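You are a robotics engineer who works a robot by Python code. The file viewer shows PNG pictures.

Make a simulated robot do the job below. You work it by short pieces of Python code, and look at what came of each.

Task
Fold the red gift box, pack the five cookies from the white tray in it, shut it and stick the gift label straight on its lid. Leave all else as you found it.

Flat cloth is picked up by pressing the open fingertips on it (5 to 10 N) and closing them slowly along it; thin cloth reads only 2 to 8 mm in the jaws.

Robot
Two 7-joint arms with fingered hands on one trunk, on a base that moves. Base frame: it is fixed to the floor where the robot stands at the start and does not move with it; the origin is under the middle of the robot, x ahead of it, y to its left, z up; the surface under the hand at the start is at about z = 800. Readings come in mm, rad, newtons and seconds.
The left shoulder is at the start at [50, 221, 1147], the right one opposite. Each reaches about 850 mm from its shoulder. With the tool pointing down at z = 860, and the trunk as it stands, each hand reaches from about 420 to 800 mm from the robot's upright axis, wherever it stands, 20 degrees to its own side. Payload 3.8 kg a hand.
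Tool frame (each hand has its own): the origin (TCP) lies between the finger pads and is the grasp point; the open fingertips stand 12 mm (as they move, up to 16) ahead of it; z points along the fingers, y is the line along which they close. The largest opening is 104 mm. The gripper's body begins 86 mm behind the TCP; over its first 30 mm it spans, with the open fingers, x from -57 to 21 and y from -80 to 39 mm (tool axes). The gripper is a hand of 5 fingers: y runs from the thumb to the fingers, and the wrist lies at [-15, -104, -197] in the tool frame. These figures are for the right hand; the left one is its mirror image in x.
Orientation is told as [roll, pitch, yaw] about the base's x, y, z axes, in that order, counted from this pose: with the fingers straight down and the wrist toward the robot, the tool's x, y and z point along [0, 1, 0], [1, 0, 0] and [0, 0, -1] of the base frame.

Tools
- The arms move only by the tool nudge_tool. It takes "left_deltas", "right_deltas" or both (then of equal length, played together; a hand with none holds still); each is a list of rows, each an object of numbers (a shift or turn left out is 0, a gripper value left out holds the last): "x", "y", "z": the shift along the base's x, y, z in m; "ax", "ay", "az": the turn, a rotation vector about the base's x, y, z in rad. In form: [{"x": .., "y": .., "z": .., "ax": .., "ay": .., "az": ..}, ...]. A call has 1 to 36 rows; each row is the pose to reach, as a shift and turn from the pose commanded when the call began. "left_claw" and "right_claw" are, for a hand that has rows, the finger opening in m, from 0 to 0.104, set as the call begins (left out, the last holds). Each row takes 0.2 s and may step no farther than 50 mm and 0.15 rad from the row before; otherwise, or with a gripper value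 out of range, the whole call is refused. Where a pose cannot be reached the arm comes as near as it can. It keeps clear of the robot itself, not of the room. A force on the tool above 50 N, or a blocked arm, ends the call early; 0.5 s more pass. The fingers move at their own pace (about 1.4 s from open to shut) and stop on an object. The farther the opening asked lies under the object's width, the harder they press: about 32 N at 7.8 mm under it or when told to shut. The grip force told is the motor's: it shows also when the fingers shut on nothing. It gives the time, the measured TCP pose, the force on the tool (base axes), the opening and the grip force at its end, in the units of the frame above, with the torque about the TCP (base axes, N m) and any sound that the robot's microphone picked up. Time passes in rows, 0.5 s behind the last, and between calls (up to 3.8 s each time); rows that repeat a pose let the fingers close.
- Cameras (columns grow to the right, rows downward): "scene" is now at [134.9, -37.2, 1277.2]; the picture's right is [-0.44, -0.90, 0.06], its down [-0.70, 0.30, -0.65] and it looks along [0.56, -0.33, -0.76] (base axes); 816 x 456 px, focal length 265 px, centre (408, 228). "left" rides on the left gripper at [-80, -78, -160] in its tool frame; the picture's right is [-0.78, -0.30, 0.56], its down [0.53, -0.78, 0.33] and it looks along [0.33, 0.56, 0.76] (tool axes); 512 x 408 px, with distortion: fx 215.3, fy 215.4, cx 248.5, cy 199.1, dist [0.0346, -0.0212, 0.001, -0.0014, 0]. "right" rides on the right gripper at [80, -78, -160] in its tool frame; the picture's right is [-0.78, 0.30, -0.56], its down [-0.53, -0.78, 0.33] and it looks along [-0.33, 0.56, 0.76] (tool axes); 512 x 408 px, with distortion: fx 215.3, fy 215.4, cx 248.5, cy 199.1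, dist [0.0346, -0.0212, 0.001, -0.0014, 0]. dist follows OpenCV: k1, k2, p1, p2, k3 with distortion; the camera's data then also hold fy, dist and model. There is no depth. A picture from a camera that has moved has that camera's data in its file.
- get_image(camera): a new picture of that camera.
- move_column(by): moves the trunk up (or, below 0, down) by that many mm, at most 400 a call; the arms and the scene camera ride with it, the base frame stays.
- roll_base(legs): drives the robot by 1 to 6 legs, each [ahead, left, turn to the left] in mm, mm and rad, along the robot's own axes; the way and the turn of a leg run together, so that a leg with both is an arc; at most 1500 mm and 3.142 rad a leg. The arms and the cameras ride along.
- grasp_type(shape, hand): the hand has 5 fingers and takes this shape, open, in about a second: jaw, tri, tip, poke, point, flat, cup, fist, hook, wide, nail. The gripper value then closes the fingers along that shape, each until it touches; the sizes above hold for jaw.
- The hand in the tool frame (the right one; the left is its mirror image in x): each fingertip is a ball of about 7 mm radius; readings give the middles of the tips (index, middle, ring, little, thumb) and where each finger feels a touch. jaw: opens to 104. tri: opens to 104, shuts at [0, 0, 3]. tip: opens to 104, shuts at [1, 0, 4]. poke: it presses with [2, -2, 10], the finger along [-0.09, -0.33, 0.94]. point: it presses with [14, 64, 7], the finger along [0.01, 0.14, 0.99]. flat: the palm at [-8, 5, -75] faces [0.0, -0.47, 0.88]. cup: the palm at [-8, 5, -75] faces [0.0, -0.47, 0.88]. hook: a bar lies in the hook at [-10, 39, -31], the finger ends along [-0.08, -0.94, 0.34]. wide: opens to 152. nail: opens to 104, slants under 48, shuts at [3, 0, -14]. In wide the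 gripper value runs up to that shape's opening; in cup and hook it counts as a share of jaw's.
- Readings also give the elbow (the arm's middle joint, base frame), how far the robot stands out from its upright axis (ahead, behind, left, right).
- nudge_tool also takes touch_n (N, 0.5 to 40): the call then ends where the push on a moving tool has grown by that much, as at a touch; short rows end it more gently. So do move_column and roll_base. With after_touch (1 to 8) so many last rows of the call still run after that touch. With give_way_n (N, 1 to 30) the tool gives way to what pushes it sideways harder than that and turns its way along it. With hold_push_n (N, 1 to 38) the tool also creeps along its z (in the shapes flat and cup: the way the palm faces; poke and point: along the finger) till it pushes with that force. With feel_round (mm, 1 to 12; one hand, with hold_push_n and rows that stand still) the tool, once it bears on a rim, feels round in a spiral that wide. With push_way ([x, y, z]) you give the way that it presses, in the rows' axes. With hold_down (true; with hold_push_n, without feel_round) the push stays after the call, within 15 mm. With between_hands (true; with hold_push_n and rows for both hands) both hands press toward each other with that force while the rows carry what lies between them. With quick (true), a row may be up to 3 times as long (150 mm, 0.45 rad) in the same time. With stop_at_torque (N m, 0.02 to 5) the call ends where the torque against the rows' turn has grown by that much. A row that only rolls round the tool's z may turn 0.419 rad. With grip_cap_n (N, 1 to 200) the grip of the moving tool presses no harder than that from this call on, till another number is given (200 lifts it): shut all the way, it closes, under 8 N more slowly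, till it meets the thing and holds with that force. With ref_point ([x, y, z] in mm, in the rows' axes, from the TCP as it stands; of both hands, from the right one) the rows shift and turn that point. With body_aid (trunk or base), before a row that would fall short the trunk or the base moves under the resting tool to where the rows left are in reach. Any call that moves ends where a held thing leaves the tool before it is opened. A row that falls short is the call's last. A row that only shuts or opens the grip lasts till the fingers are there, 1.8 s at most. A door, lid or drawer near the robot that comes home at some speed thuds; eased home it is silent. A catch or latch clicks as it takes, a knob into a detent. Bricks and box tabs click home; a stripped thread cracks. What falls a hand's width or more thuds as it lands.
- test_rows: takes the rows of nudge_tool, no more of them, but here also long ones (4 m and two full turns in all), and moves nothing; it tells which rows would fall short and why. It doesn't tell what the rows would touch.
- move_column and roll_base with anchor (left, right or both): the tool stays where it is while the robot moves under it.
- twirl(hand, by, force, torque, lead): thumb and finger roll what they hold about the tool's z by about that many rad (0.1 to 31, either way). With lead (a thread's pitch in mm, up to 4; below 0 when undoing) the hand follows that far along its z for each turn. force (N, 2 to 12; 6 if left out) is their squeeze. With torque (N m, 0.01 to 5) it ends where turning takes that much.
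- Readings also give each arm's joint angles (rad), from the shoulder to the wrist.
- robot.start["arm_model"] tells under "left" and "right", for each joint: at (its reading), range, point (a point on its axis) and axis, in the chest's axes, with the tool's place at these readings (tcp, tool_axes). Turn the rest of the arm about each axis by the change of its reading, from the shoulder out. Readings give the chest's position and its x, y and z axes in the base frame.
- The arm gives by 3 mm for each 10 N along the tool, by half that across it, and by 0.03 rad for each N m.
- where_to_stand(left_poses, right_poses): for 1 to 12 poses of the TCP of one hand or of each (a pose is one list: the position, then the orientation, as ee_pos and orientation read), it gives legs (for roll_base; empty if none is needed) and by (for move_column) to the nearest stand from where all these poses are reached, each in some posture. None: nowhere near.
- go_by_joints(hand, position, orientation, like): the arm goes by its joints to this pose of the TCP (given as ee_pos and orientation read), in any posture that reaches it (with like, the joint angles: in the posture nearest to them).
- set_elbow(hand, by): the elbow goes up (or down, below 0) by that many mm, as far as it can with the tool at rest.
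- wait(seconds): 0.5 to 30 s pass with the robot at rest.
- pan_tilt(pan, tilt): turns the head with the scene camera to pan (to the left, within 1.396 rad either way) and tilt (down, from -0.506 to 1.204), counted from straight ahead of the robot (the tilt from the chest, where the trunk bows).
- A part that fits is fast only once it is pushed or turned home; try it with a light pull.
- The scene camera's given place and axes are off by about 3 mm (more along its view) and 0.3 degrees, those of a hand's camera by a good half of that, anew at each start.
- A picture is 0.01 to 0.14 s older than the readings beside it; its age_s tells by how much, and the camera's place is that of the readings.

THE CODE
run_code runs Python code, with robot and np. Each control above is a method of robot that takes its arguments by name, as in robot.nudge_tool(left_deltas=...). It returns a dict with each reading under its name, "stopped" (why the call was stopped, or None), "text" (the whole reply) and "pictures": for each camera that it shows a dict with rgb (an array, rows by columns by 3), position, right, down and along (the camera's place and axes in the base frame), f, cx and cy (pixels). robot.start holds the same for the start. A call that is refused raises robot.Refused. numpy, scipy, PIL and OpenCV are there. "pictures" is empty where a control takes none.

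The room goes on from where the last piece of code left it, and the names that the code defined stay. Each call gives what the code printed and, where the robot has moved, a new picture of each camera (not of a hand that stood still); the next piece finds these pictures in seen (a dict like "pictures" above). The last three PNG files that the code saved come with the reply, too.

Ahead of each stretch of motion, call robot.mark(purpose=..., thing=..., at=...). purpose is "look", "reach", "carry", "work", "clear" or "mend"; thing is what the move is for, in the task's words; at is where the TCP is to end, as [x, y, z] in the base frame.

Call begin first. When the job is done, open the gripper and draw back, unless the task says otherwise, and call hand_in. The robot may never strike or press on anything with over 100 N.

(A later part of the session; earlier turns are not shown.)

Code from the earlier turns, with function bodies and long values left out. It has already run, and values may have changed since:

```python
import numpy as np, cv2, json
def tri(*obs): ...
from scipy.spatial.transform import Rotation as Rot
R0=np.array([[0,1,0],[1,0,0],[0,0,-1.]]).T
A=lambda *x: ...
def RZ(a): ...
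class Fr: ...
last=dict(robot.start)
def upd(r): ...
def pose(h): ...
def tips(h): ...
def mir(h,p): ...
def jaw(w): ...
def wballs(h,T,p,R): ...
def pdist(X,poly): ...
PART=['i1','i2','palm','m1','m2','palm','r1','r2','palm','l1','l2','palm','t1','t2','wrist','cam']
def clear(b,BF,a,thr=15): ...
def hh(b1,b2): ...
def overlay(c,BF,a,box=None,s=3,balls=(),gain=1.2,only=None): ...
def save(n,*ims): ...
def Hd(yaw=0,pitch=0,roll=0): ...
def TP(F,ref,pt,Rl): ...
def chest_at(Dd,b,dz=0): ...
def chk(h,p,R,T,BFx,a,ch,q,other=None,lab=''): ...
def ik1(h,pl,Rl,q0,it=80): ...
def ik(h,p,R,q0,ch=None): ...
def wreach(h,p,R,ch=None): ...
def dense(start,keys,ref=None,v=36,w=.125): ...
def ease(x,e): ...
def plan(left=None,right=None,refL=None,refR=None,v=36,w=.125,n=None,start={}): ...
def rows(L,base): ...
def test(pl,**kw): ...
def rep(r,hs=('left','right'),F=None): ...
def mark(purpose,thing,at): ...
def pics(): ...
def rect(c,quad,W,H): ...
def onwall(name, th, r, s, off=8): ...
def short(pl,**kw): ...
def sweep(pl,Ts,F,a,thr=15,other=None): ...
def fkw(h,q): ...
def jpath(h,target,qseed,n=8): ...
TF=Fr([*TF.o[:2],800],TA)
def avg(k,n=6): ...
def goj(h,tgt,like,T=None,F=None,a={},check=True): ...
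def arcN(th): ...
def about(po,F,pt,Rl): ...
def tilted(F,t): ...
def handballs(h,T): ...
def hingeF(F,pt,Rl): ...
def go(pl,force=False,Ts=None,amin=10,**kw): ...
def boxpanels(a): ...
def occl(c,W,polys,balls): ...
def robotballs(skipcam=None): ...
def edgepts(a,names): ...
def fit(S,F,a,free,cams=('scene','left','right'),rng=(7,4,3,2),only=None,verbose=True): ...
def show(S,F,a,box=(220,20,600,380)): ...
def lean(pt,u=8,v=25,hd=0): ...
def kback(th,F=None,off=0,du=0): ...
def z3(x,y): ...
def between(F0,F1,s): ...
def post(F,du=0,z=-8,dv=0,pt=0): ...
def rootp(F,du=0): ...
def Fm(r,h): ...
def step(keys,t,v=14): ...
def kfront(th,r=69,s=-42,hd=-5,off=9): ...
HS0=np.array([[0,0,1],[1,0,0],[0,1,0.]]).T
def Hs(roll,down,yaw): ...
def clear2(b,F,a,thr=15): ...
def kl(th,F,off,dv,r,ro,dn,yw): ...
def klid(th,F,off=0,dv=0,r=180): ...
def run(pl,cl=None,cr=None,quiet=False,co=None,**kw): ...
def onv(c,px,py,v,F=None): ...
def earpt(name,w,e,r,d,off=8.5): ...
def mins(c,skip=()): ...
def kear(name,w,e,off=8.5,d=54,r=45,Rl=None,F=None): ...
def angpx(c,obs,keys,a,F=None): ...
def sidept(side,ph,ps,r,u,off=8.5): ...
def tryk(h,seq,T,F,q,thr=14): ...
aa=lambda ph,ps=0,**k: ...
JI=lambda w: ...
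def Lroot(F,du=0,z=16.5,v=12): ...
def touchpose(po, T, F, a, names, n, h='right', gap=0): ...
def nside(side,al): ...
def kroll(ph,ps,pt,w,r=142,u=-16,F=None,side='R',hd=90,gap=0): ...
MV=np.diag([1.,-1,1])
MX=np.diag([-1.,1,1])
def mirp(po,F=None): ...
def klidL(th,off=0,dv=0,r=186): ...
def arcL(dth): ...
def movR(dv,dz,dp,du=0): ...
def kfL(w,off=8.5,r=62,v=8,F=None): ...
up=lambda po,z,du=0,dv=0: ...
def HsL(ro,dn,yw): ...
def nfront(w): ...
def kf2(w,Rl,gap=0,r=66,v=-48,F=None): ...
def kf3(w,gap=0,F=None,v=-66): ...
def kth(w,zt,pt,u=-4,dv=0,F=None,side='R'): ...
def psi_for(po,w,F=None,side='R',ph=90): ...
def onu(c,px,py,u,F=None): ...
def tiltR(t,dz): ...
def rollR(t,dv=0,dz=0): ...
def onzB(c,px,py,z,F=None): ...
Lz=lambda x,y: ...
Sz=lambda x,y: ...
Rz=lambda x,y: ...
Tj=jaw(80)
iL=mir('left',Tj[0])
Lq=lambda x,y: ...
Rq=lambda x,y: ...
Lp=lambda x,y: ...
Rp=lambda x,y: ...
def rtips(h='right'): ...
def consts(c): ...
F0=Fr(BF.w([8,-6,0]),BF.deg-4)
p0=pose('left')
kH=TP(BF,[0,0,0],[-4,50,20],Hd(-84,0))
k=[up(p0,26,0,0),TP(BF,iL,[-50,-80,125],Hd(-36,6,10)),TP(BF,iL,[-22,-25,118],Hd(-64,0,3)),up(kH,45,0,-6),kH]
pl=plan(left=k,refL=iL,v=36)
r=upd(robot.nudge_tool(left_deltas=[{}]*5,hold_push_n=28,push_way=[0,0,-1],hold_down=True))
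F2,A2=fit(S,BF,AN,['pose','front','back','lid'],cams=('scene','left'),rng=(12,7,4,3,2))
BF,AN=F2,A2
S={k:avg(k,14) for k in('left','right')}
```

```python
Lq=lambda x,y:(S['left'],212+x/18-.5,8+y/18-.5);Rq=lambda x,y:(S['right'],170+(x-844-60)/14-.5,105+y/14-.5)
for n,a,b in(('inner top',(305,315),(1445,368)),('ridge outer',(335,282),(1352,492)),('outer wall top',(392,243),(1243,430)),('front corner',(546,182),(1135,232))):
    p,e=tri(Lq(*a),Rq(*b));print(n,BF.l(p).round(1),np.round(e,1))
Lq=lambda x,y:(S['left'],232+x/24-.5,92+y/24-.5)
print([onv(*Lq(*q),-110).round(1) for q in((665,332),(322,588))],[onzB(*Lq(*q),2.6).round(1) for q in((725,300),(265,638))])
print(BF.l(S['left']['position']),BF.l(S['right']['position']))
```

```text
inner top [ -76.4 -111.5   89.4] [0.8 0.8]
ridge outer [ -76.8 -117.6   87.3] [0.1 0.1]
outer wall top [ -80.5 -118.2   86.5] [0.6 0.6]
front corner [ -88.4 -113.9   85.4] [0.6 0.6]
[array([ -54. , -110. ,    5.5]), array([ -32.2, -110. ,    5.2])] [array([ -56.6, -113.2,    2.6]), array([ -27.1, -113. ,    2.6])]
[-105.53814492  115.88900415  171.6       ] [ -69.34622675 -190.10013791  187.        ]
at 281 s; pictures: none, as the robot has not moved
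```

```python
p0=pose('right');T=tips('right');pc=(T[0]+T[4])/2;pcB=BF.l(p0[0]+p0[1]@pc);print(pcB,(BF.R.T@p0[1]).round(2))
k=[TP(BF,pc,pcB+[0,0,.5],Hd(92,1,-12)),TP(BF,pc,pcB+[0,0,1],Hd(92,5,-33))]
pl=plan(right=k,refR=pc,n=14);print(short(pl))
q=tryk('right',[(i,x,AN) for i,x in enumerate(k)],T,BF,np.array(last['right_joint angles']),-1)
for x in pl['right']:
    c=clear2(wballs('right',T,*x),BF,AN,20);print({a:b for a,b in c.items() if a[:5] in('ridge','base:','table','front') and a[:6]!='frontR'})
```

```text
[  -1.20462691 -113.95831141   16.76603733] [[-0.99 -0.13  0.01]
 [-0.13  0.99 -0.09]
 [ 0.   -0.09 -1.  ]]
N=14 every row is in reach
0 [ 0.5  0.7 -0.5  1.9  1.2 -1.3 -1. ] e 0 0.0 mg 0.65 wr 419 elb [-260. -370.  140.] {'backR:r2': -2, 'sideR:t2': -4, 'inR:i2': -1, 'inR:m2': -2, 'inR:r2': -4}
1 [ 0.3  0.8 -0.4  2.1  1.1 -0.9 -1.2] e 0 0.0 mg 0.45 wr 370 elb [-320. -390.  140.] {'frontR:palm': -2, 'backR:r2': -2, 'sideR:palm': -4, 'sideR:t2': -4, 'ridgeR:palm': -6, 'inR:i2': -1, 'inR:palm': -6, 'inR:m2': -2, 'inR:r2': -5}
{'base:i2': 6, 'base:m2': 6, 'base:r2': 11, 'base:t2': 9, 'ridgeR:palm': 14, 'ridgeR:t1': 5, 'ridgeR:t2': 19, 'table:i2': 9}
{'base:i2': 6, 'base:m2': 7, 'base:r2': 12, 'base:t2': 9, 'ridgeR:i1': 20, 'ridgeR:palm': 13, 'ridgeR:t1': 7, 'table:i2': 9}
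{'base:i2': 6, 'base:m2': 8, 'base:r2': 14, 'base:t2': 9, 'ridgeR:i1': 18, 'ridgeR:palm': 12, 'ridgeR:l1': 19, 'ridgeR:t1': 9, 'table:i2': 9}
{'base:i2': 6, 'base:m2': 9, 'base:r2': 15, 'base:t2': 9, 'ridgeR:i1': 17, 'ridgeR:palm': 11, 'ridgeR:l1': 17, 'ridgeR:t1': 10, 'table:i2': 9}
{'base:i2': 7, 'base:m2': 10, 'base:r2': 17, 'base:t2': 9, 'ridgeR:i1': 15, 'ridgeR:palm': 10, 'ridgeR:r1': 19, 'ridgeR:l1': 15, 'ridgeR:t1': 11, 'table:i2': 10}
{'base:i2': 7, 'base:m2': 11, 'base:r2': 18, 'base:t2': 9, 'ridgeR:i1': 14, 'ridgeR:palm': 9, 'ridgeR:m1': 19, 'ridgeR:r1': 17, 'ridgeR:l1': 13, 'ridgeR:l2': 18, 'ridgeR:t1': 12, 'table:i2': 10}
{'base:i2': 7, 'base:m2': 11, 'base:r2': 20, 'base:t2': 9, 'ridgeR:i1': 14, 'ridgeR:palm': 7, 'ridgeR:m1': 18, 'ridgeR:r1': 17, 'ridgeR:l1': 13, 'ridgeR:l2': 17, 'ridgeR:t1': 13, 'table:i2': 10}
{'base:i2': 7, 'base:m2': 12, 'base:t2': 9, 'ridgeR:i1': 13, 'ridgeR:palm': 6, 'ridgeR:m1': 17, 'ridgeR:r1': 16, 'ridgeR:l1': 13, 'ridgeR:l2': 16, 'ridgeR:t1': 13, 'table:i2': 10}
{'base:i2': 7, 'base:m2': 13, 'base:t2': 9, 'ridgeR:i1': 12, 'ridgeR:palm': 4, 'ridgeR:m1': 16, 'ridgeR:r1': 16, 'ridgeR:l1': 13, 'ridgeR:l2': 14, 'ridgeR:t1': 14, 'table:i2': 10}
{'base:i2': 7, 'base:m2': 14, 'base:t2': 10, 'ridgeR:i1': 11, 'ridgeR:palm': 2, 'ridgeR:m1': 16, 'ridgeR:r1': 15, 'ridgeR:l1': 12, 'ridgeR:l2': 13, 'ridgeR:t1': 14, 'table:i2': 10}
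{'base:i2': 7, 'base:m2': 15, 'base:t2': 10, 'ridgeR:i1': 10, 'ridgeR:palm': 0, 'ridgeR:m1': 15, 'ridgeR:r1': 14, 'ridgeR:l1': 12, 'ridgeR:l2': 12, 'ridgeR:t1': 14, 'table:i2': 10}
{'base:i2': 7, 'base:m2': 15, 'base:t2': 10, 'ridgeR:i1': 9, 'ridgeR:palm': -2, 'ridgeR:m1': 14, 'ridgeR:r1': 14, 'ridgeR:l1': 11, 'ridgeR:l2': 11, 'ridgeR:t1': 14, 'table:i2': 10}
{'base:i2': 7, 'base:m2': 16, 'base:t2': 10, 'front:palm': 19, 'ridgeR:i1': 8, 'ridgeR:palm': -5, 'ridgeR:m1': 13, 'ridgeR:r1': 13, 'ridgeR:l1': 11, 'ridgeR:l2': 11, 'ridgeR:t1': 15, 'table:i2': 10}
{'base:i2': 7, 'base:m2': 16, 'base:t2': 10, 'front:i1': 20, 'front:palm': 17, 'ridgeR:i1': 7, 'ridgeR:palm': -6, 'ridgeR:m1': 13, 'ridgeR:r1': 13, 'ridgeR:l1': 11, 'ridgeR:l2': 10, 'ridgeR:t1': 15, 'table:i2': 10}
at 281 s; pictures: scene
```

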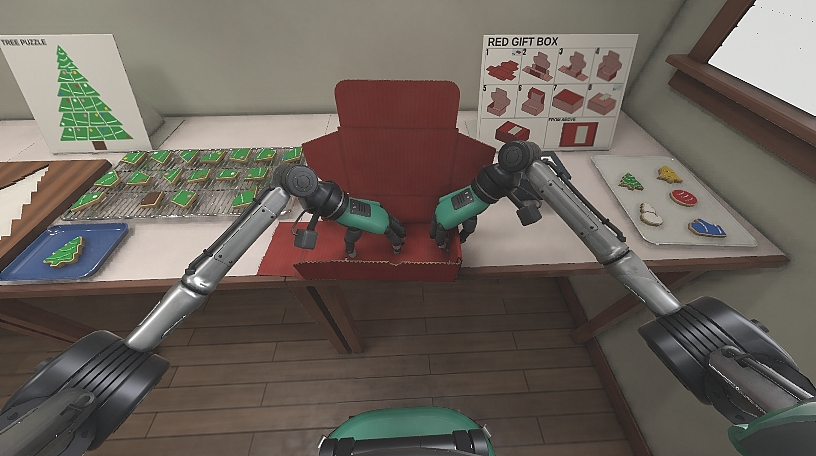

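```python
k=[TP(BF,pc,pcB+[0,0,.5],Hd(97,1,-12)),TP(BF,pc,pcB+[0,0,1],Hd(97,5,-31))]
pl=plan(right=k,refR=pc,n=14);print(short(pl))
mark('mend','red gift box (palm onto ridge)',k[-1][0])
r=run(pl,touch_n=10);rep(r,('left',));rtips()
def hpr(h):
    Rl=BF.R.T@pose(h)[1]@R0.T;y,ro,p=Rot.from_matrix(Rl).as_euler('ZXY',degrees=True);return round(y,1),round(-p,1),round(ro,1)
print(hpr('right'))
S={k:avg(k,6) for k in('left','right')}
save('t1.png',overlay(S['left'],BF,None,(150,0,330,180),6,gain=2.0))
save('t2.png',overlay(S['right'],BF,None,(160,60,380,280),5,gain=2.4))
```

```text
N=14 every row is in reach
stopped: stopped in row 14 (right hand): the force on the tool changed by as much as was asked; the commanded pose now lies on the row's line, as far along as the tool got t 284.6
  right B [   1.6 -120.7   24.9] F [ 2.7  2.1 -1.9] M [-0.19  0.73 -0.14] w 8.2 g 32.0 q [ 0.3  0.7 -0.4  2.   1.2 -1.1 -1.3]
  > left_still pressing with: 28
  > left_touch: [-, [7.6, 47.6, 11.9], -, -, [-4.7, -53.2, 11.1]]
  > right_touch: [[8.7, 7.6, 2.5], [-11.6, 5.8, 1.6], [-26.8, 5.8, -2.1], -, [3.4, -2.1, 3.6]]
  > right joints allow a turn about the tool's z of: [1.396, -3.665]
  > stops so far: 1
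  > stopped in row 14 (right hand): the force on the tool changed by as much as was asked; the commanded pose now lies on the row's line, as far along as the tool got
  off right [ 0.  -2.7  3.7] 3.8
stopped: stopped in row 14 (right hand): the force on the tool changed by as much as was asked; the commanded pose now lies on the row's line, as far along as the tool got t 284.6
  left B [-14.3  51.3  13.6] F [-4.9  5.3 28.6] M [-0.94 -0.28 -0.24] w 81.3 g 0.1 q [ 0.7  0.5 -0.7  1.7  1.2 -1.4 -0.8]
  > left_still pressing with: 28
  > left_touch: [-, [7.6, 47.6, 11.9], -, -, [-4.7, -53.2, 11.1]]
  > right_touch: [[8.7, 7.6, 2.5], [-11.6, 5.8, 1.6], [-26.8, 5.8, -2.1], -, [3.4, -2.1, 3.6]]
  > right joints allow a turn about the tool's z of: [1.396, -3.665]
  > stops so far: 1
  > stopped in row 14 (right hand): the force on the tool changed by as much as was asked; the commanded pose now lies on the row's line, as far along as the tool got
right tips [[-5.4, -108.6, 20.2], [10.7, -108.9, 28.9], [24.0, -109.1, 39.4], [31.4, -106.8, 55.7], [0.0, -126.0, 21.2]] 
 touch [[-6.0, -113.7, 19.2], [11.8, -113.7, 29.2], [23.5, -112.8, 39.5], None, [0.5, -122.6, 20.0]]
(np.float64(96.0), np.float64(4.4), np.float64(-27.5))
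at 285 s; pictures: scene, right, t1.png, t2.png
```

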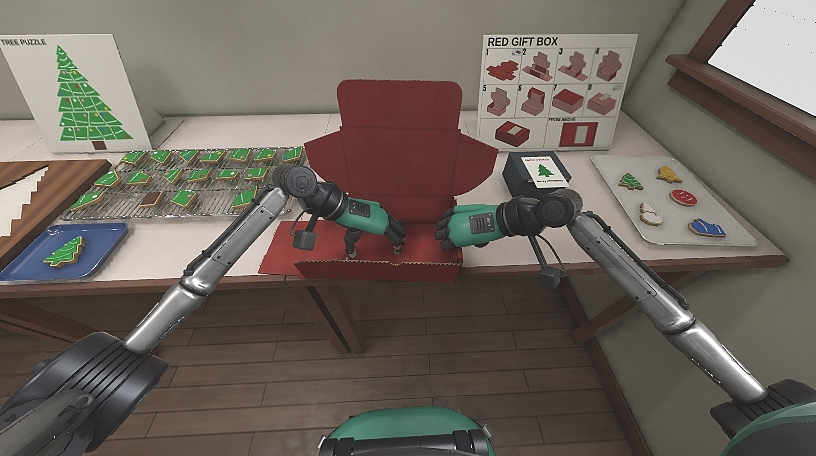

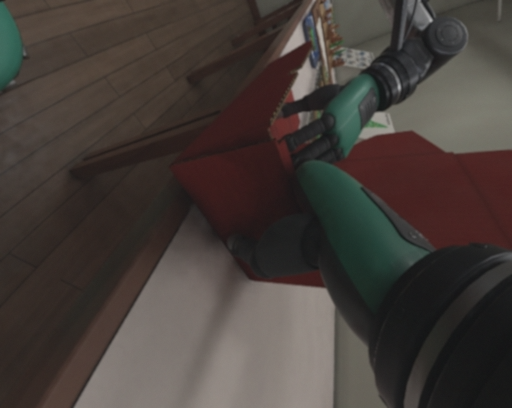

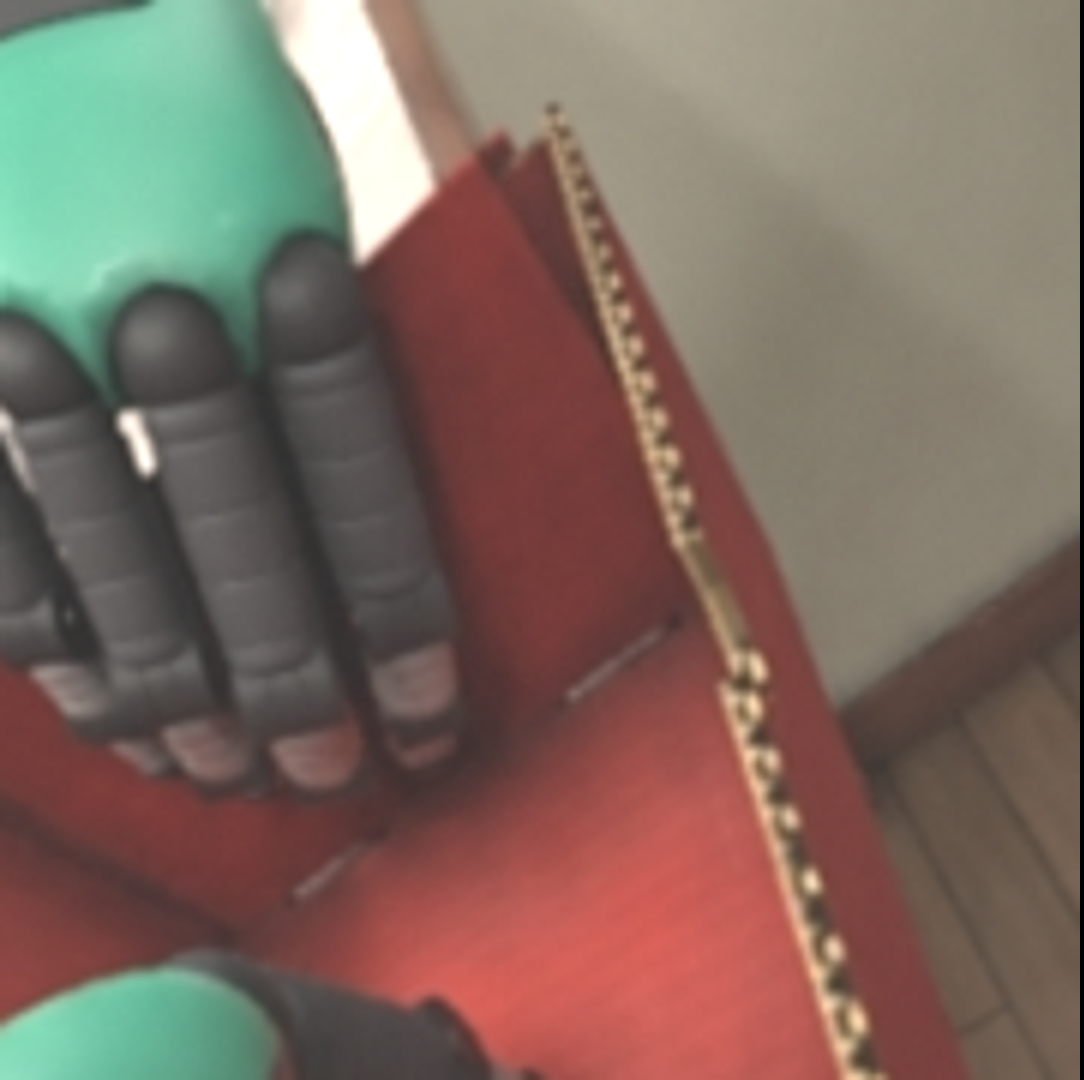

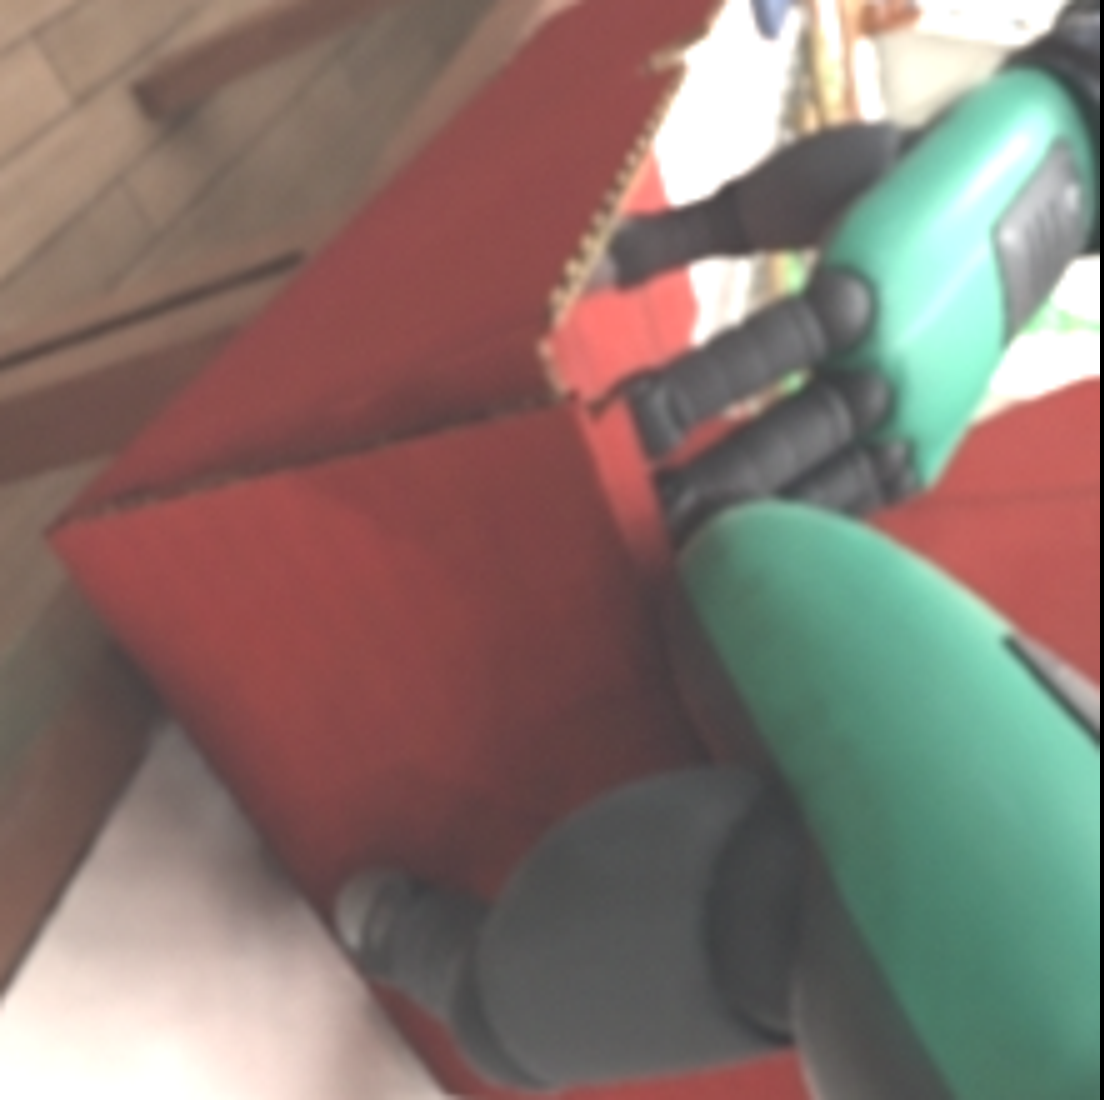

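```python
mark('work','red gift box (press ridge, tabs into slots)',pose('right')[0]+[0,0,-5])
r=upd(robot.nudge_tool(right_deltas=[{}]*7,hold_push_n=32,push_way=[0,0,-1]));rep(r);rtips();print(hpr('right'))
S={k:avg(k,10) for k in('left','right')}
save('t1.png',overlay(S['left'],BF,None,(150,0,330,180),6,gain=2.0))
save('t2.png',overlay(S['left'],BF,None,(232,92,272,128),20,gain=3.2),overlay(S['right'],BF,None,(240,100,340,220),8,gain=2.4))
```

```text
stopped: None t 286.5
  left B [-15.4  49.9  14.4] F [-3.1  4.6 26.1] M [-0.88 -0.27 -0.11] w 78.6 g 0.0 q [ 0.7  0.5 -0.7  1.7  1.2 -1.4 -0.8]
  right B [   1.  -120.4   24.2] F [ 2.  -0.7 31.9] M [-0.33  1.31 -0.3 ] w 8.3 g 31.3 q [ 0.3  0.7 -0.4  2.   1.2 -1.1 -1.3]
  > left_mean force: [-1.64, 5.31, 26.26]
  > left_still pressing with: 28
  > left_touch: [-, [7.9, 49.0, 11.6], -, -, [-3.4, -54.3, 10.0]]
  > right_mean force: [1.49, -1.09, 24.47]
  > right_touch: [[7.9, 8.0, 1.6], [-10.3, 6.0, 1.9], [-26.9, 5.3, -1.1], -, [4.0, -2.2, 3.3]]
  > right joints allow a turn about the tool's z of: [1.396, -3.665]
  > stops so far: 1
right tips [[-6.6, -109.1, 18.6], [9.6, -108.5, 27.9], [23.4, -109.0, 38.8], [30.8, -106.8, 55.1], [-0.6, -125.7, 20.5]] 
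 touch [[-6.3, -113.0, 19.7], [10.1, -113.4, 27.7], [23.5, -113.0, 38.1], None, [-0.8, -122.5, 19.3]]
(np.float64(95.5), np.float64(4.6), np.float64(-27.7))
at 287 s; pictures: scene, t1.png, t2.png
```

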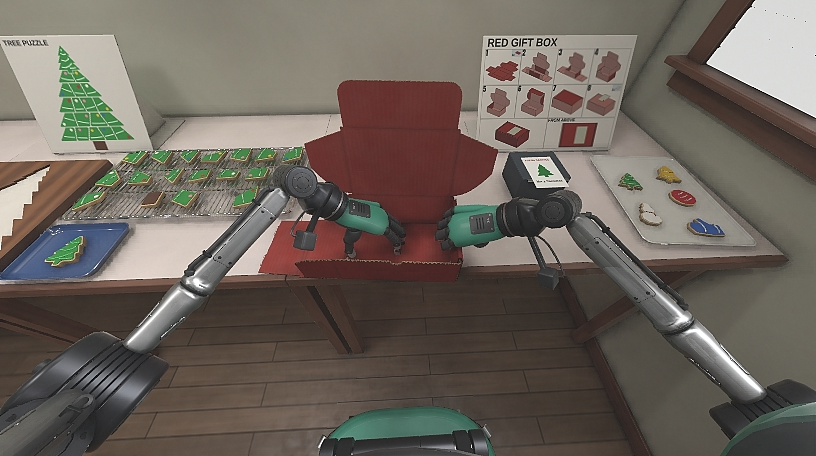

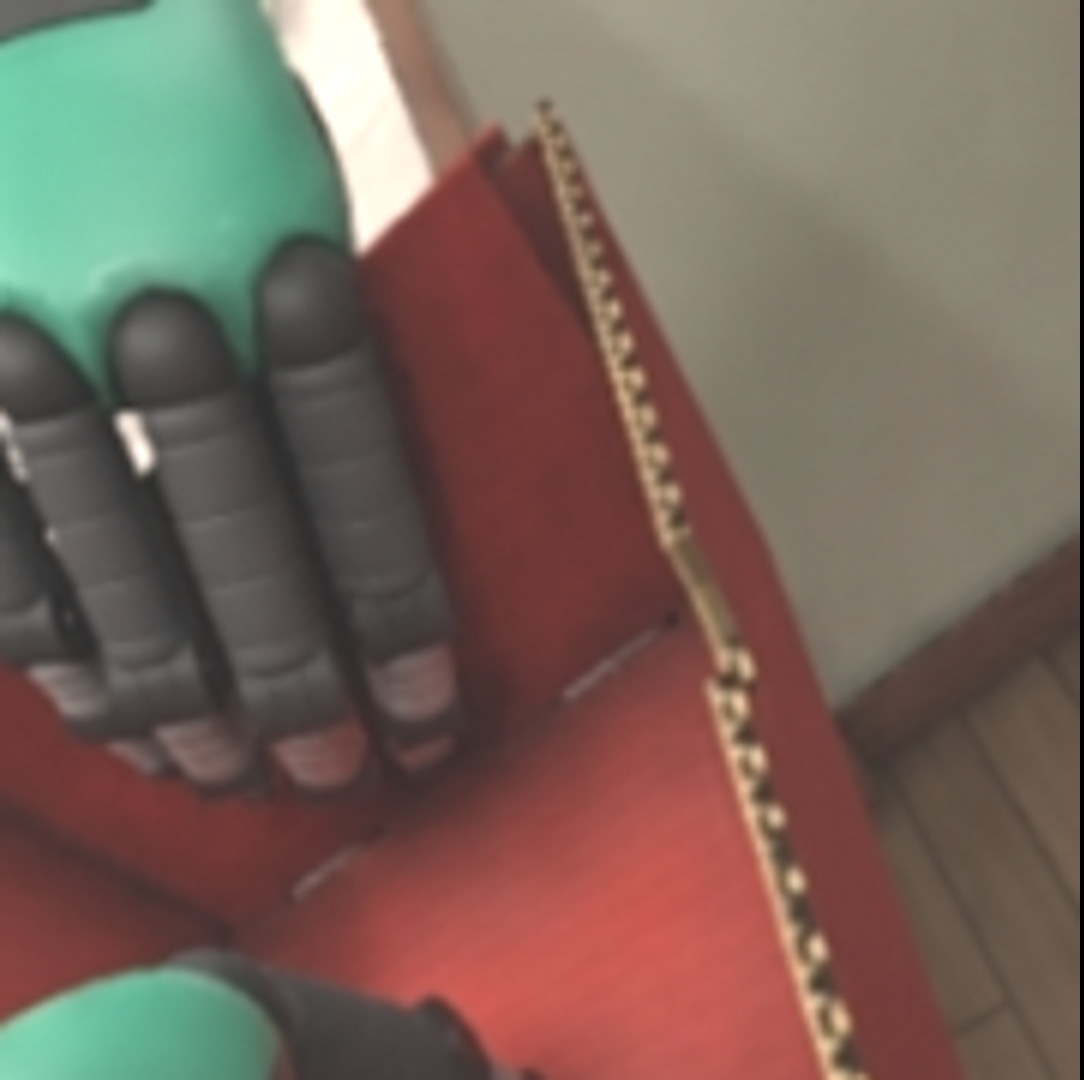

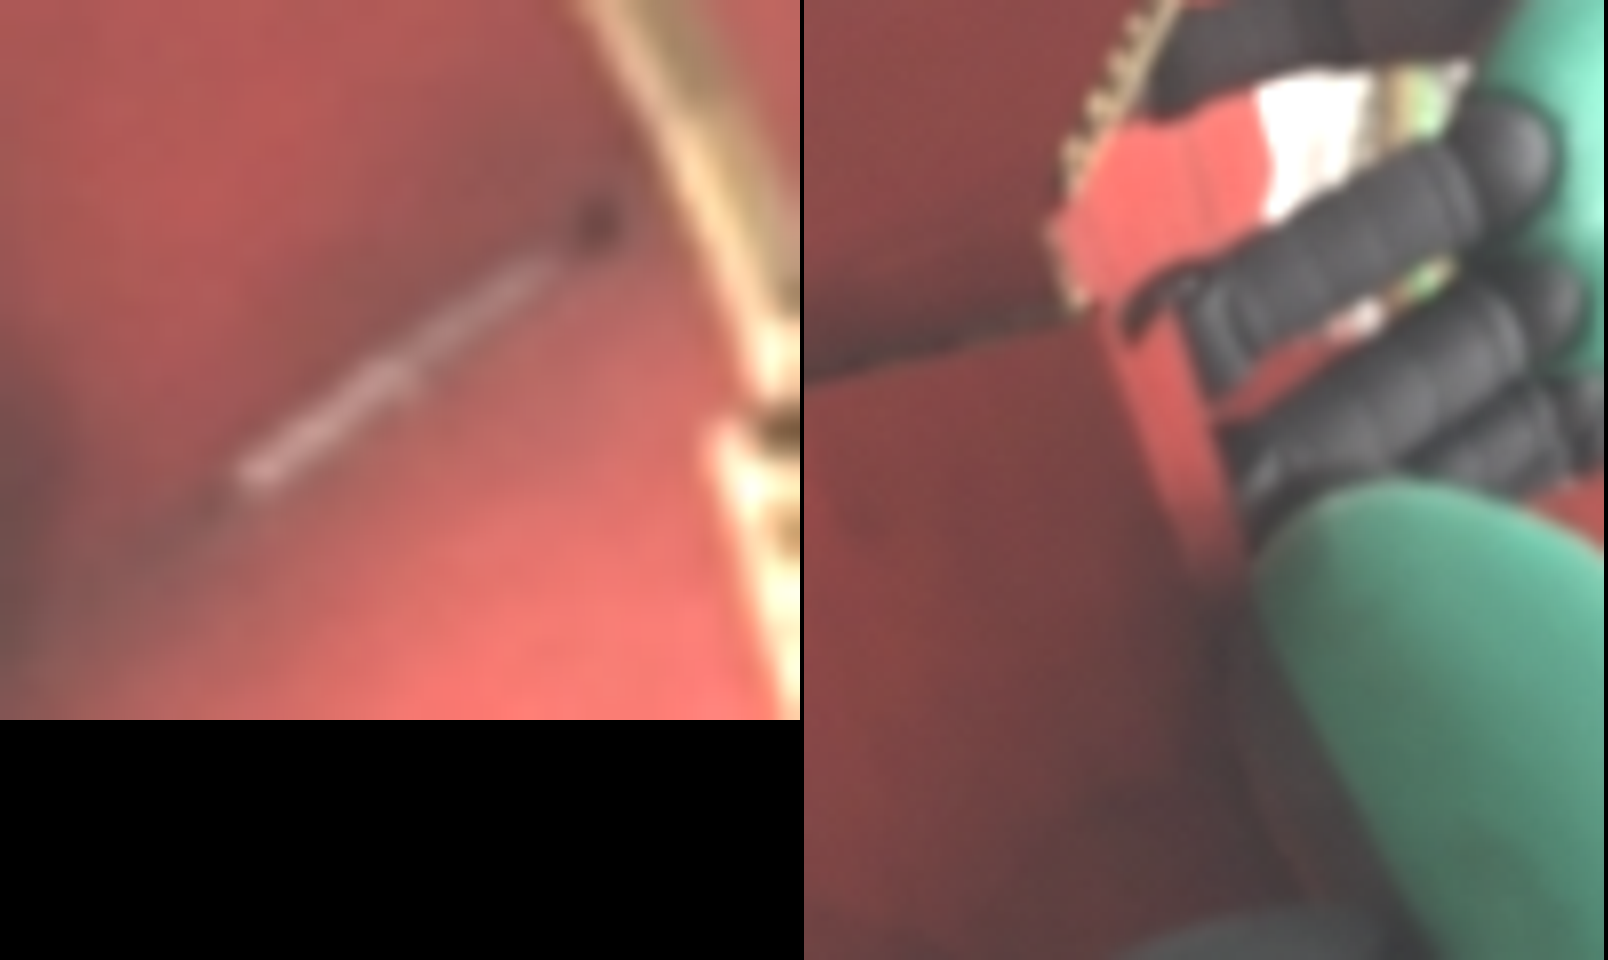

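```python
ax=BF.R@A(0,-1,0)
rows_=[dict(ax=ax[0]*s,ay=ax[1]*s) for s in np.r_[np.linspace(.005,.025,5),[.025]*6]]
r=upd(robot.nudge_tool(right_deltas=rows_,hold_push_n=38,push_way=[0,0,-1],grip_cap_n=22));rep(r);rtips();print(hpr('right'))
S={k:avg(k,10) for k in('left','right','scene')}
F2,A2=fit(S,BF,AN,['pose','front','back','lid'],cams=('scene','left'))
save('t1.png',overlay(S['left'],BF,None,(150,0,330,180),6,gain=2.0))
save('t2.png',overlay(S['left'],BF,None,(232,92,272,128),20,gain=3.2),overlay(S['right'],BF,None,(240,100,340,220),8,gain=2.4))
```

```text
stopped: None t 289.2
  left B [-15.4  49.5  14.6] F [-1.9  4.4 26.5] M [-0.81 -0.25 -0.01] w 79.2 g 0.0 q [ 0.7  0.5 -0.7  1.7  1.2 -1.4 -0.8]
  right B [   1.  -120.7   23.3] F [ 0.  -2.6 37.6] M [-0.32  1.98 -0.28] w 8.4 g 21.7 q [ 0.3  0.7 -0.4  2.   1.2 -1.1 -1.3]
  > left_mean force: [-1.08, 4.64, 27.03]
  > left_still pressing with: 28
  > left_touch: [-, [6.6, 49.0, 11.8], -, -, [-4.0, -53.3, 9.9]]
  > right_mean force: [1.26, -2.43, 37.83]
  > right_touch: [[4.9, 8.2, 2.7], [-10.3, 6.7, 2.0], [-26.8, 5.3, -1.4], -, [3.1, -2.6, 2.6]]
  > right joints allow a turn about the tool's z of: [1.396, -3.665]
  > heard: click, click
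  > stops so far: 1
right tips [[-3.3, -108.9, 19.4], [9.9, -108.1, 26.7], [24.0, -108.7, 37.0], [30.8, -107.5, 54.3], [-0.5, -127.9, 19.5]] 
 touch [[-3.1, -112.7, 19.2], [10.1, -113.1, 26.8], [23.3, -113.6, 37.4], None, [-0.2, -123.2, 19.4]]
(np.float64(95.0), np.float64(4.9), np.float64(-27.8))
fit: table [50.5 16.5  0.5] yaw -4.75 {'front': '85.6±0.3', 'back': '87.6±0.7', 'lid': '-5.2±1.1'} {'scene': 383, 'left': 98} med 0.34
at 289 s; pictures: scene, t1.png, t2.png
```

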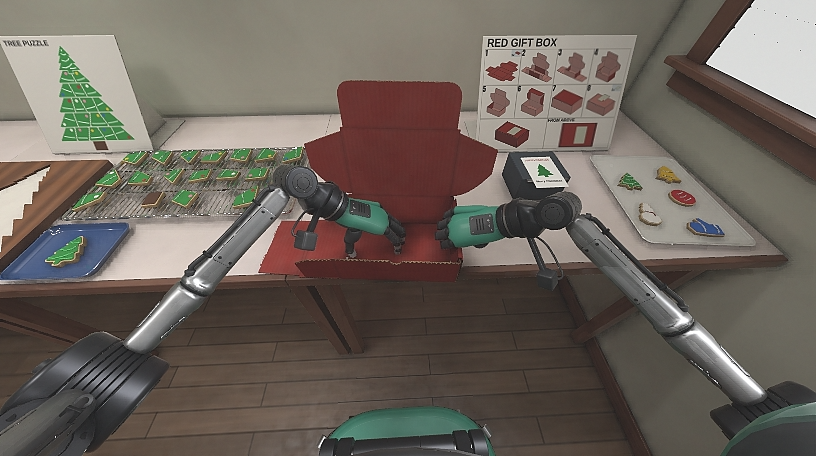

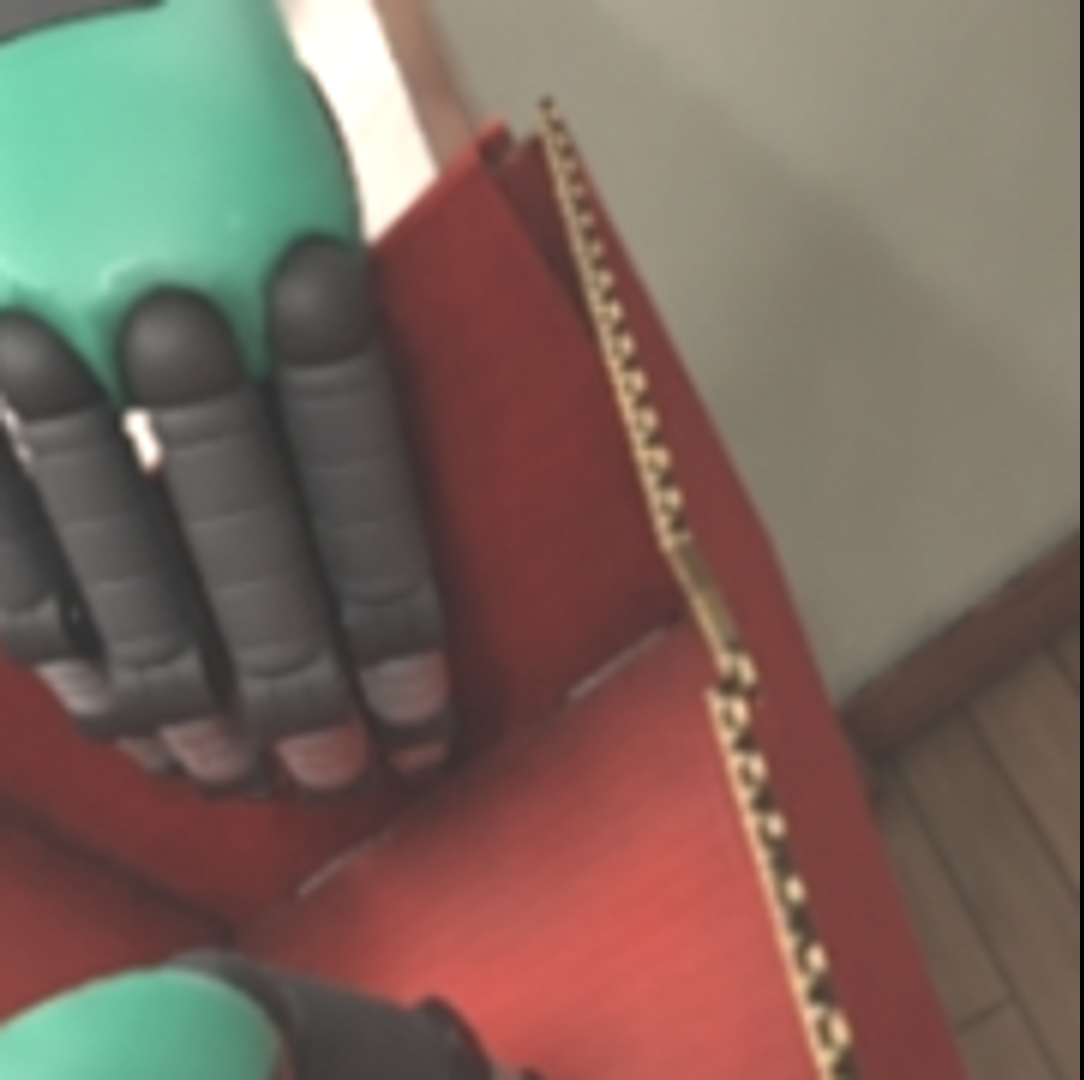

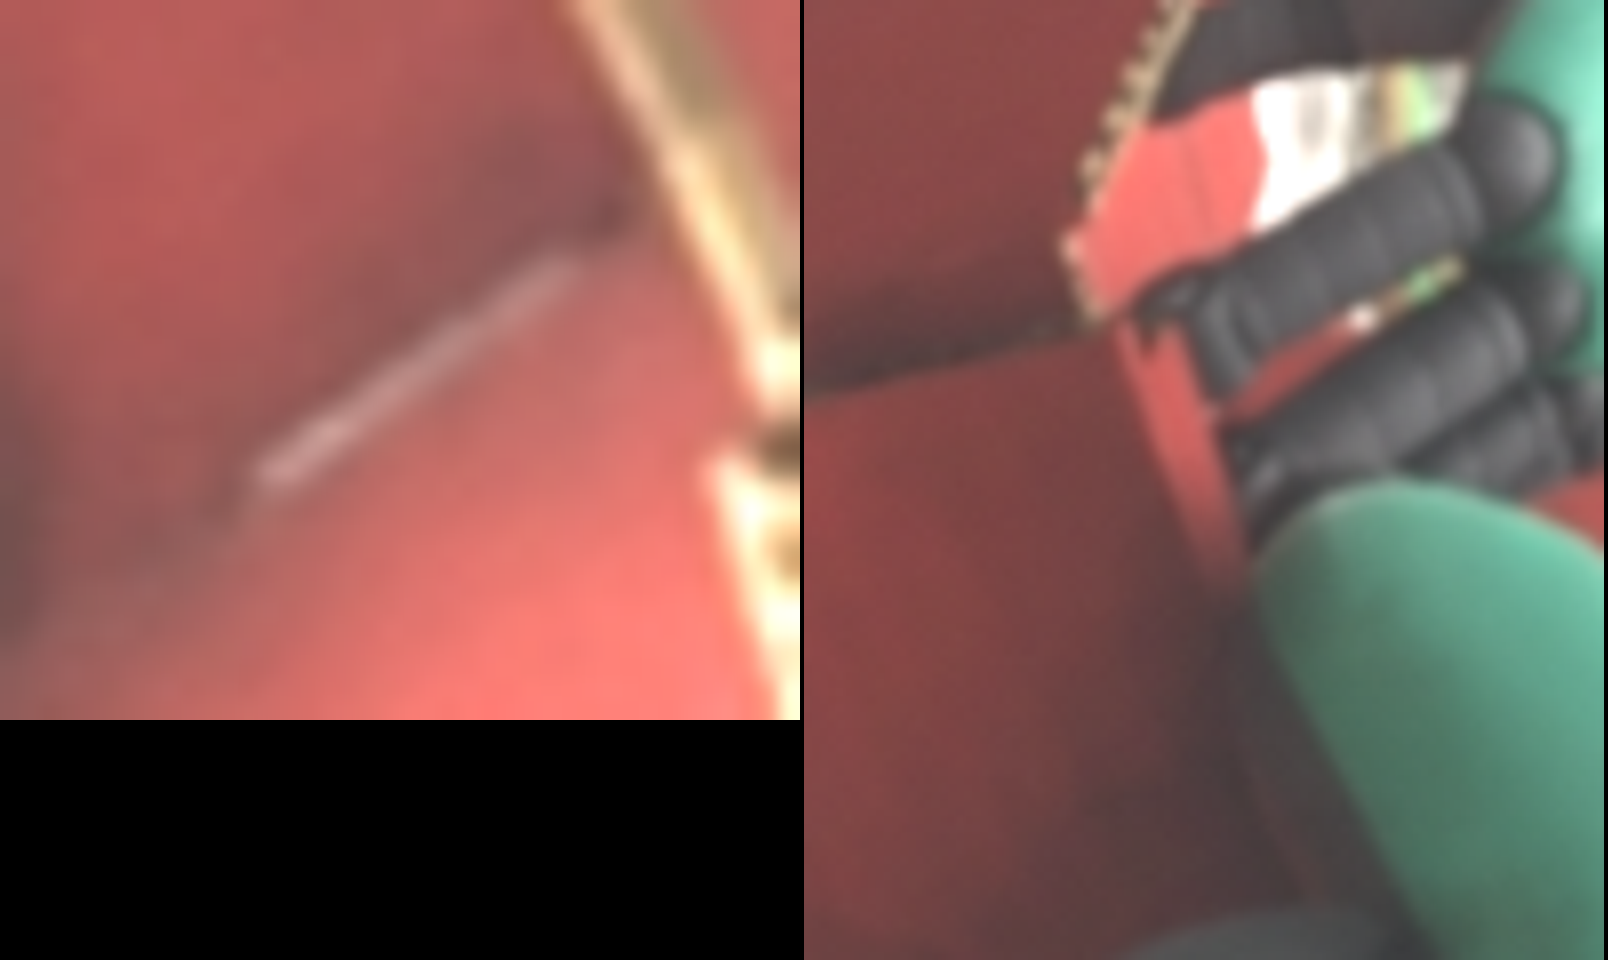

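```python
BF,AN=F2,A2;AN.update(sideR=90,inR=180)
print(HS0,R0,MX,MV)
piv=BF.w([0,-118,0]);dyaw=5.3
BN=Fr(piv+RZ(dyaw)@(BF.o-piv),BF.deg+dyaw);print(TF.l(BN.o),BN.deg-TF.deg)
```

```text
[[0. 1. 0.]
 [0. 0. 1.]
 [1. 0. 0.]] [[ 0.  1.  0.]
 [ 1.  0.  0.]
 [ 0.  0. -1.]] [[-1.  0.  0.]
 [ 0.  1.  0.]
 [ 0.  0.  1.]] [[ 1.  0.  0.]
 [ 0. -1.  0.]
 [ 0.  0.  1.]]
[39.62862891 16.89700291  0.5       ] 0.5513741160431032
at 289 s; pictures: none, as the robot has not moved
```

```python
W=26;TW=jaw(W);iW=mir('left',TW[0])
def earn(name,w,e):
    n=earpt(name,w,e,40,50,1)-earpt(name,w,e,40,50,0);return n
def kE(name,e,hd,pt,d,r,gap=0,ro=0,F=None):
    F=F or BN;w=AN['front' if name[0]=='f' else 'back']
    po=TP(F,iW,earpt(name,w,e,r,d,14),Hd(hd,pt,ro))
    return touchpose(po,TW,F,{**AN,name:e},(name,),earn(name,w,e),'left',gap)
FE=[(0,-55,25,66,40,9),(0,-55,25,62,40,0),(30,-62,25,62,40,0),(60,-72,25,60,40,0),(90,-85,25,58,40,0),(115,-92,25,58,40,0),(136,-96,25,58,40,0)]
seq=[(x,kE('frontL',*x),{**AN,'frontL':x[0]}) for x in FE]
q=tryk('left',seq,TW,BN,np.array(last['left_joint angles']),9)
for s_ in seq: print([BN.l(s_[1][0]+s_[1][1]@t).round().tolist() for t in mir('left',TW)])
BE=[(0,-95,25,58,40,9),(0,-95,25,58,40,0),(30,-95,25,58,40,0),(60,-95,25,58,40,0),(90,-93,25,58,40,0),(115,-74,25,58,40,0),(136,-55,25,58,40,0)]
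seq2=[(x,kE('backL',*x),{**AN,'frontL':68,'backL':x[0]}) for x in BE]
q=tryk('left',seq2,TW,BN,q,9)
```

```text
(0, -55, 25, 66, 40, 9) [-0.7  0.8  0.3  2.3  1.6 -0.7 -1. ] e 0 0.0 mg 0.18 wr 301 elb [-500.  460.  200.] {'frontL:r2': 8}
(0, -55, 25, 62, 40, 0) [-0.6  0.8  0.3  2.3  1.6 -0.7 -1. ] e 0 0.0 mg 0.21 wr 309 elb [-480.  460.  190.] {'frontL:m1': 7, 'frontL:m2': 1, 'frontL:r2': -1}
(30, -62, 25, 62, 40, 0) [-0.3  0.9  0.1  2.1  1.7 -0.8 -1. ] e 0 0.0 mg 0.4 wr 358 elb [-420.  480.  180.] {'frontL:m1': 8, 'frontL:m2': 0}
(60, -72, 25, 60, 40, 0) [ 0.1  0.9 -0.2  1.9  1.8 -1.  -1.1] e 0 0.0 mg 0.6 wr 406 elb [-350.  470.  170.] {'frontL:i1': 6, 'frontL:i2': 4, 'frontL:m2': 0}
(90, -85, 25, 58, 40, 0) [ 0.4  0.8 -0.4  1.7  1.8 -1.2 -1.2] e 0 0.0 mg 0.78 wr 448 elb [-300.  440.  160.] {'frontL:i1': 3, 'frontL:i2': 0, 'frontL:m2': 0}
(115, -92, 25, 58, 40, 0) [ 0.5  0.7 -0.5  1.7  1.8 -1.3 -1.3] e 0 0.0 mg 0.7 wr 464 elb [-270.  420.  150.] {'frontL:i1': 3, 'frontL:i2': 0, 'frontL:m2': 5}
(136, -96, 25, 58, 40, 0) [ 0.5  0.7 -0.5  1.6  1.8 -1.3 -1.3] e 0 0.0 mg 0.67 wr 465 elb [-260.  410.  150.] {'frontL:i1': 3, 'frontL:i2': 0}
[[-124.0, 181.0, 38.0], [-110.0, 190.0, 37.0], [-98.0, 200.0, 41.0], [-88.0, 213.0, 54.0], [-141.0, 215.0, 21.0]]
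[[-108.0, 177.0, 39.0], [-94.0, 186.0, 39.0], [-81.0, 196.0, 43.0], [-72.0, 209.0, 55.0], [-124.0, 211.0, 22.0]]
[[-67.0, 179.0, 42.0], [-52.0, 187.0, 42.0], [-38.0, 195.0, 46.0], [-28.0, 207.0, 58.0], [-80.0, 215.0, 25.0]]
[[-36.0, 157.0, 44.0], [-19.0, 162.0, 44.0], [-4.0, 167.0, 48.0], [8.0, 177.0, 61.0], [-42.0, 194.0, 28.0]]
[[-23.0, 123.0, 45.0], [-6.0, 125.0, 45.0], [10.0, 127.0, 49.0], [25.0, 133.0, 62.0], [-20.0, 161.0, 29.0]]
[[-25.0, 98.0, 45.0], [-8.0, 97.0, 45.0], [9.0, 98.0, 49.0], [24.0, 102.0, 62.0], [-17.0, 135.0, 29.0]]
[[-34.0, 79.0, 44.0], [-17.0, 77.0, 44.0], [-1.0, 76.0, 48.0], [14.0, 80.0, 61.0], [-24.0, 116.0, 28.0]]
(0, -95, 25, 58, 40, 9) [ 1.1  0.5 -0.6  0.7  1.8 -1.6 -1.7] e 0 0.0 mg 0.37 wr 604 elb [-150.  360.  220.] {'backL:i2': 9}
(0, -95, 25, 58, 40, 0) [ 1.   0.5 -0.6  0.8  1.8 -1.6 -1.6] e 0 0.0 mg 0.39 wr 595 elb [-160.  370.  210.] {'backL:i1': 2, 'backL:i2': 0}
(30, -95, 25, 58, 40, 0) [ 0.9  0.6 -0.5  1.1  1.9 -1.6 -1.5] e 0 0.0 mg 0.44 wr 565 elb [-190.  390.  190.] {'backL:i1': 3, 'backL:i2': 0}
(60, -95, 25, 58, 40, 0) [ 0.8  0.7 -0.5  1.3  1.9 -1.5 -1.5] e 0 0.0 mg 0.51 wr 537 elb [-220.  410.  180.] {'backL:i1': 3, 'backL:i2': 0, 'backL:m1': 4, 'backL:m2': 3, 'dustL:r1': 7, 'dustL:palm': -1, 'dustL:l1': 0, 'dustL:l2': 2}
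(90, -93, 25, 58, 40, 0) [ 0.7  0.7 -0.5  1.4  1.9 -1.4 -1.4] e 0 0.0 mg 0.6 wr 514 elb [-230.  410.  170.] {'backL:i1': 8, 'backL:i2': 6, 'backL:m1': 3, 'backL:m2': 1, 'backL:r1': 3, 'backL:r2': 0, 'backL:l2': 8, 'dustL:l1': 0, 'dustL:l2': 1, 'dustL:palm': -2}
(115, -74, 25, 58, 40, 0) [ 0.5  0.8 -0.5  1.7  1.7 -1.  -1.1] e 0 0.0 mg 0.79 wr 449 elb [-280.  440.  160.] {'backL:i2': 9, 'backL:m1': 4, 'backL:m2': 3, 'backL:r1': 3, 'backL:r2': 0, 'backL:l2': 6, 'dustL:l1': 6, 'dustL:l2': 6}
(136, -55, 25, 58, 40, 0) [ 0.4  0.9 -0.5  2.   1.3 -0.7 -0.5] e 0 0.0 mg 0.55 wr 395 elb [-310.  450.  160.] {'frontL:t1': -3, 'frontL:t2': -4, 'back:l2': 8, 'backL:m1': 5, 'backL:m2': 3, 'backL:r1': 3, 'backL:r2': 0, 'backL:l2': 6, 'dustL:l1': 8, 'dustL:l2': 8}
at 289 s; pictures: none, as the robot has not moved
```

```python
import itertools,time
def evalE(name,e,hd,pt,ro,d,r,other,qref):
    po=kE(name,e,hd,pt,d,r,0,ro);a={**AN,**other,name:e};b=wballs('left',TW,*po);X=BN.l(b[:,:3]);Pn=boxpanels(a)
    m=min((pdist(X,Pn[k])-b[:,3]-1.5).min() for k in('back','front','dustL','lid','sideL','inL','base',[x for x in('backL','frontL') if x!=name][0]))
    dd=pdist(X,Pn[name])-b[:,3]-1.5;i=dd.argmin()
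    # lever of the contact
    w=AN['front' if name[0]=='f' else 'back'];o=earpt(name,w,e,40,0,0);dv=earpt(name,w,e,40,1,0)-o
    lev=(X[i]-o)@dv
    return po,m,lev,X[i][2],wreach('left',*po),PART[int(b[i,4])]
t0=time.time()
for e in(0,45,75,100,120,136):
    res=[]
    for hd,pt,ro in itertools.product((-105,-95,-85,-75,-65,-55),(30,45,60),(0,15,30,45)):
        po,m,lev,z,wr,pa=evalE('backL',e,hd,pt,ro,58,48,{'frontL':68},None)
        if m>9 and 48<lev<66 and z<64 and wr<590: res.append((hd,pt,ro,round(m),round(wr),pa))
    print(e,res)
print(time.time()-t0)
```

```text
0 []
45 [(-95, 45, 0, 12, 585, 'i2'), (-95, 45, 15, 14, 571, 'i2'), (-85, 45, 0, 12, 552, 'i2'), (-75, 45, 0, 12, 518, 'i2'), (-65, 45, 0, 12, 483, 'i2')]
75 [(-95, 30, 15, 10, 506, 'i2'), (-95, 45, 15, 11, 549, 'i2'), (-95, 45, 30, 18, 536, 'i2'), (-95, 45, 45, 11, 526, 'i2'), (-95, 60, 30, 14, 589, 'i2'), (-95, 60, 45, 20, 585, 'i2'), (-85, 45, 0, 11, 529, 'i2'), (-85, 45, 15, 15, 515, 'i2'), (-85, 45, 30, 15, 502, 'i2'), (-85, 60, 30, 14, 556, 'i2'), (-85, 60, 45, 14, 552, 'i2'), (-75, 45, 0, 13, 495, 'i2'), (-75, 45, 15, 15, 481, 'i2'), (-75, 45, 30, 13, 468, 'i2'), (-65, 30, 0, 14, 435, 'i2'), (-65, 45, 0, 13, 461, 'i2'), (-65, 45, 15, 15, 447, 'i2'), (-65, 60, 30, 10, 490, 'i2'), (-55, 45, 0, 13, 428, 'i2')]
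100 [(-75, 30, 15, 16, 431, 'i2'), (-75, 30, 30, 22, 408, 'i2'), (-75, 45, 0, 11, 485, 'i2'), (-75, 45, 15, 16, 470, 'i2'), (-75, 45, 30, 12, 458, 'i2'), (-75, 60, 15, 9, 516, 'i2'), (-65, 30, 0, 11, 425, 'i2'), (-65, 30, 15, 19, 399, 'i2'), (-65, 45, 0, 13, 451, 'i2'), (-65, 45, 15, 16, 437, 'i2'), (-65, 45, 30, 12, 425, 'i2'), (-65, 60, 15, 9, 484, 'i2'), (-55, 45, 15, 13, 405, 'i2'), (-55, 45, 30, 13, 394, 'i2')]
120 []
136 []
6.334555387496948
at 289 s; pictures: none, as the robot has not moved
```

```python
for e,hds,pts_,ros in((0,(-100,-90,-80,-70),(30,40,50),(-15,0,15)),(120,(-75,-65,-55,-45),(0,10,20,30),(0,15,30)),(136,(-75,-65,-55,-45,-35),(-10,0,10,20),(0,15,30))):
    res=[]
    for hd,pt,ro in itertools.product(hds,pts_,ros):
        po,m,lev,z,wr,pa=evalE('backL',e,hd,pt,ro,58,50,{'frontL':68},None)
        if m>5 and 44<lev<68 and z<70 and wr<625: res.append((hd,pt,ro,round(m),round(wr),pa,round(lev),round(z)))
    print(e,res)
```

```text
0 [(-100, 30, 0, 17, 615, 'i2', 60, 66), (-90, 30, -15, 21, 611, 'i2', 58, 51), (-90, 40, -15, 17, 619, 'i2', 58, 51), (-90, 40, 0, 22, 602, 'i2', 63, 66), (-90, 50, 0, 17, 621, 'i2', 65, 65), (-80, 30, -15, 21, 579, 'i2', 58, 51), (-80, 40, -15, 15, 586, 'i2', 58, 51), (-80, 50, -15, 10, 595, 'i2', 58, 51), (-70, 30, -15, 20, 546, 'i2', 58, 51), (-70, 40, -15, 14, 551, 'i2', 58, 51), (-70, 50, -15, 9, 560, 'i2', 66, 64)]
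120 []
136 []
at 289 s; pictures: none, as the robot has not moved
```

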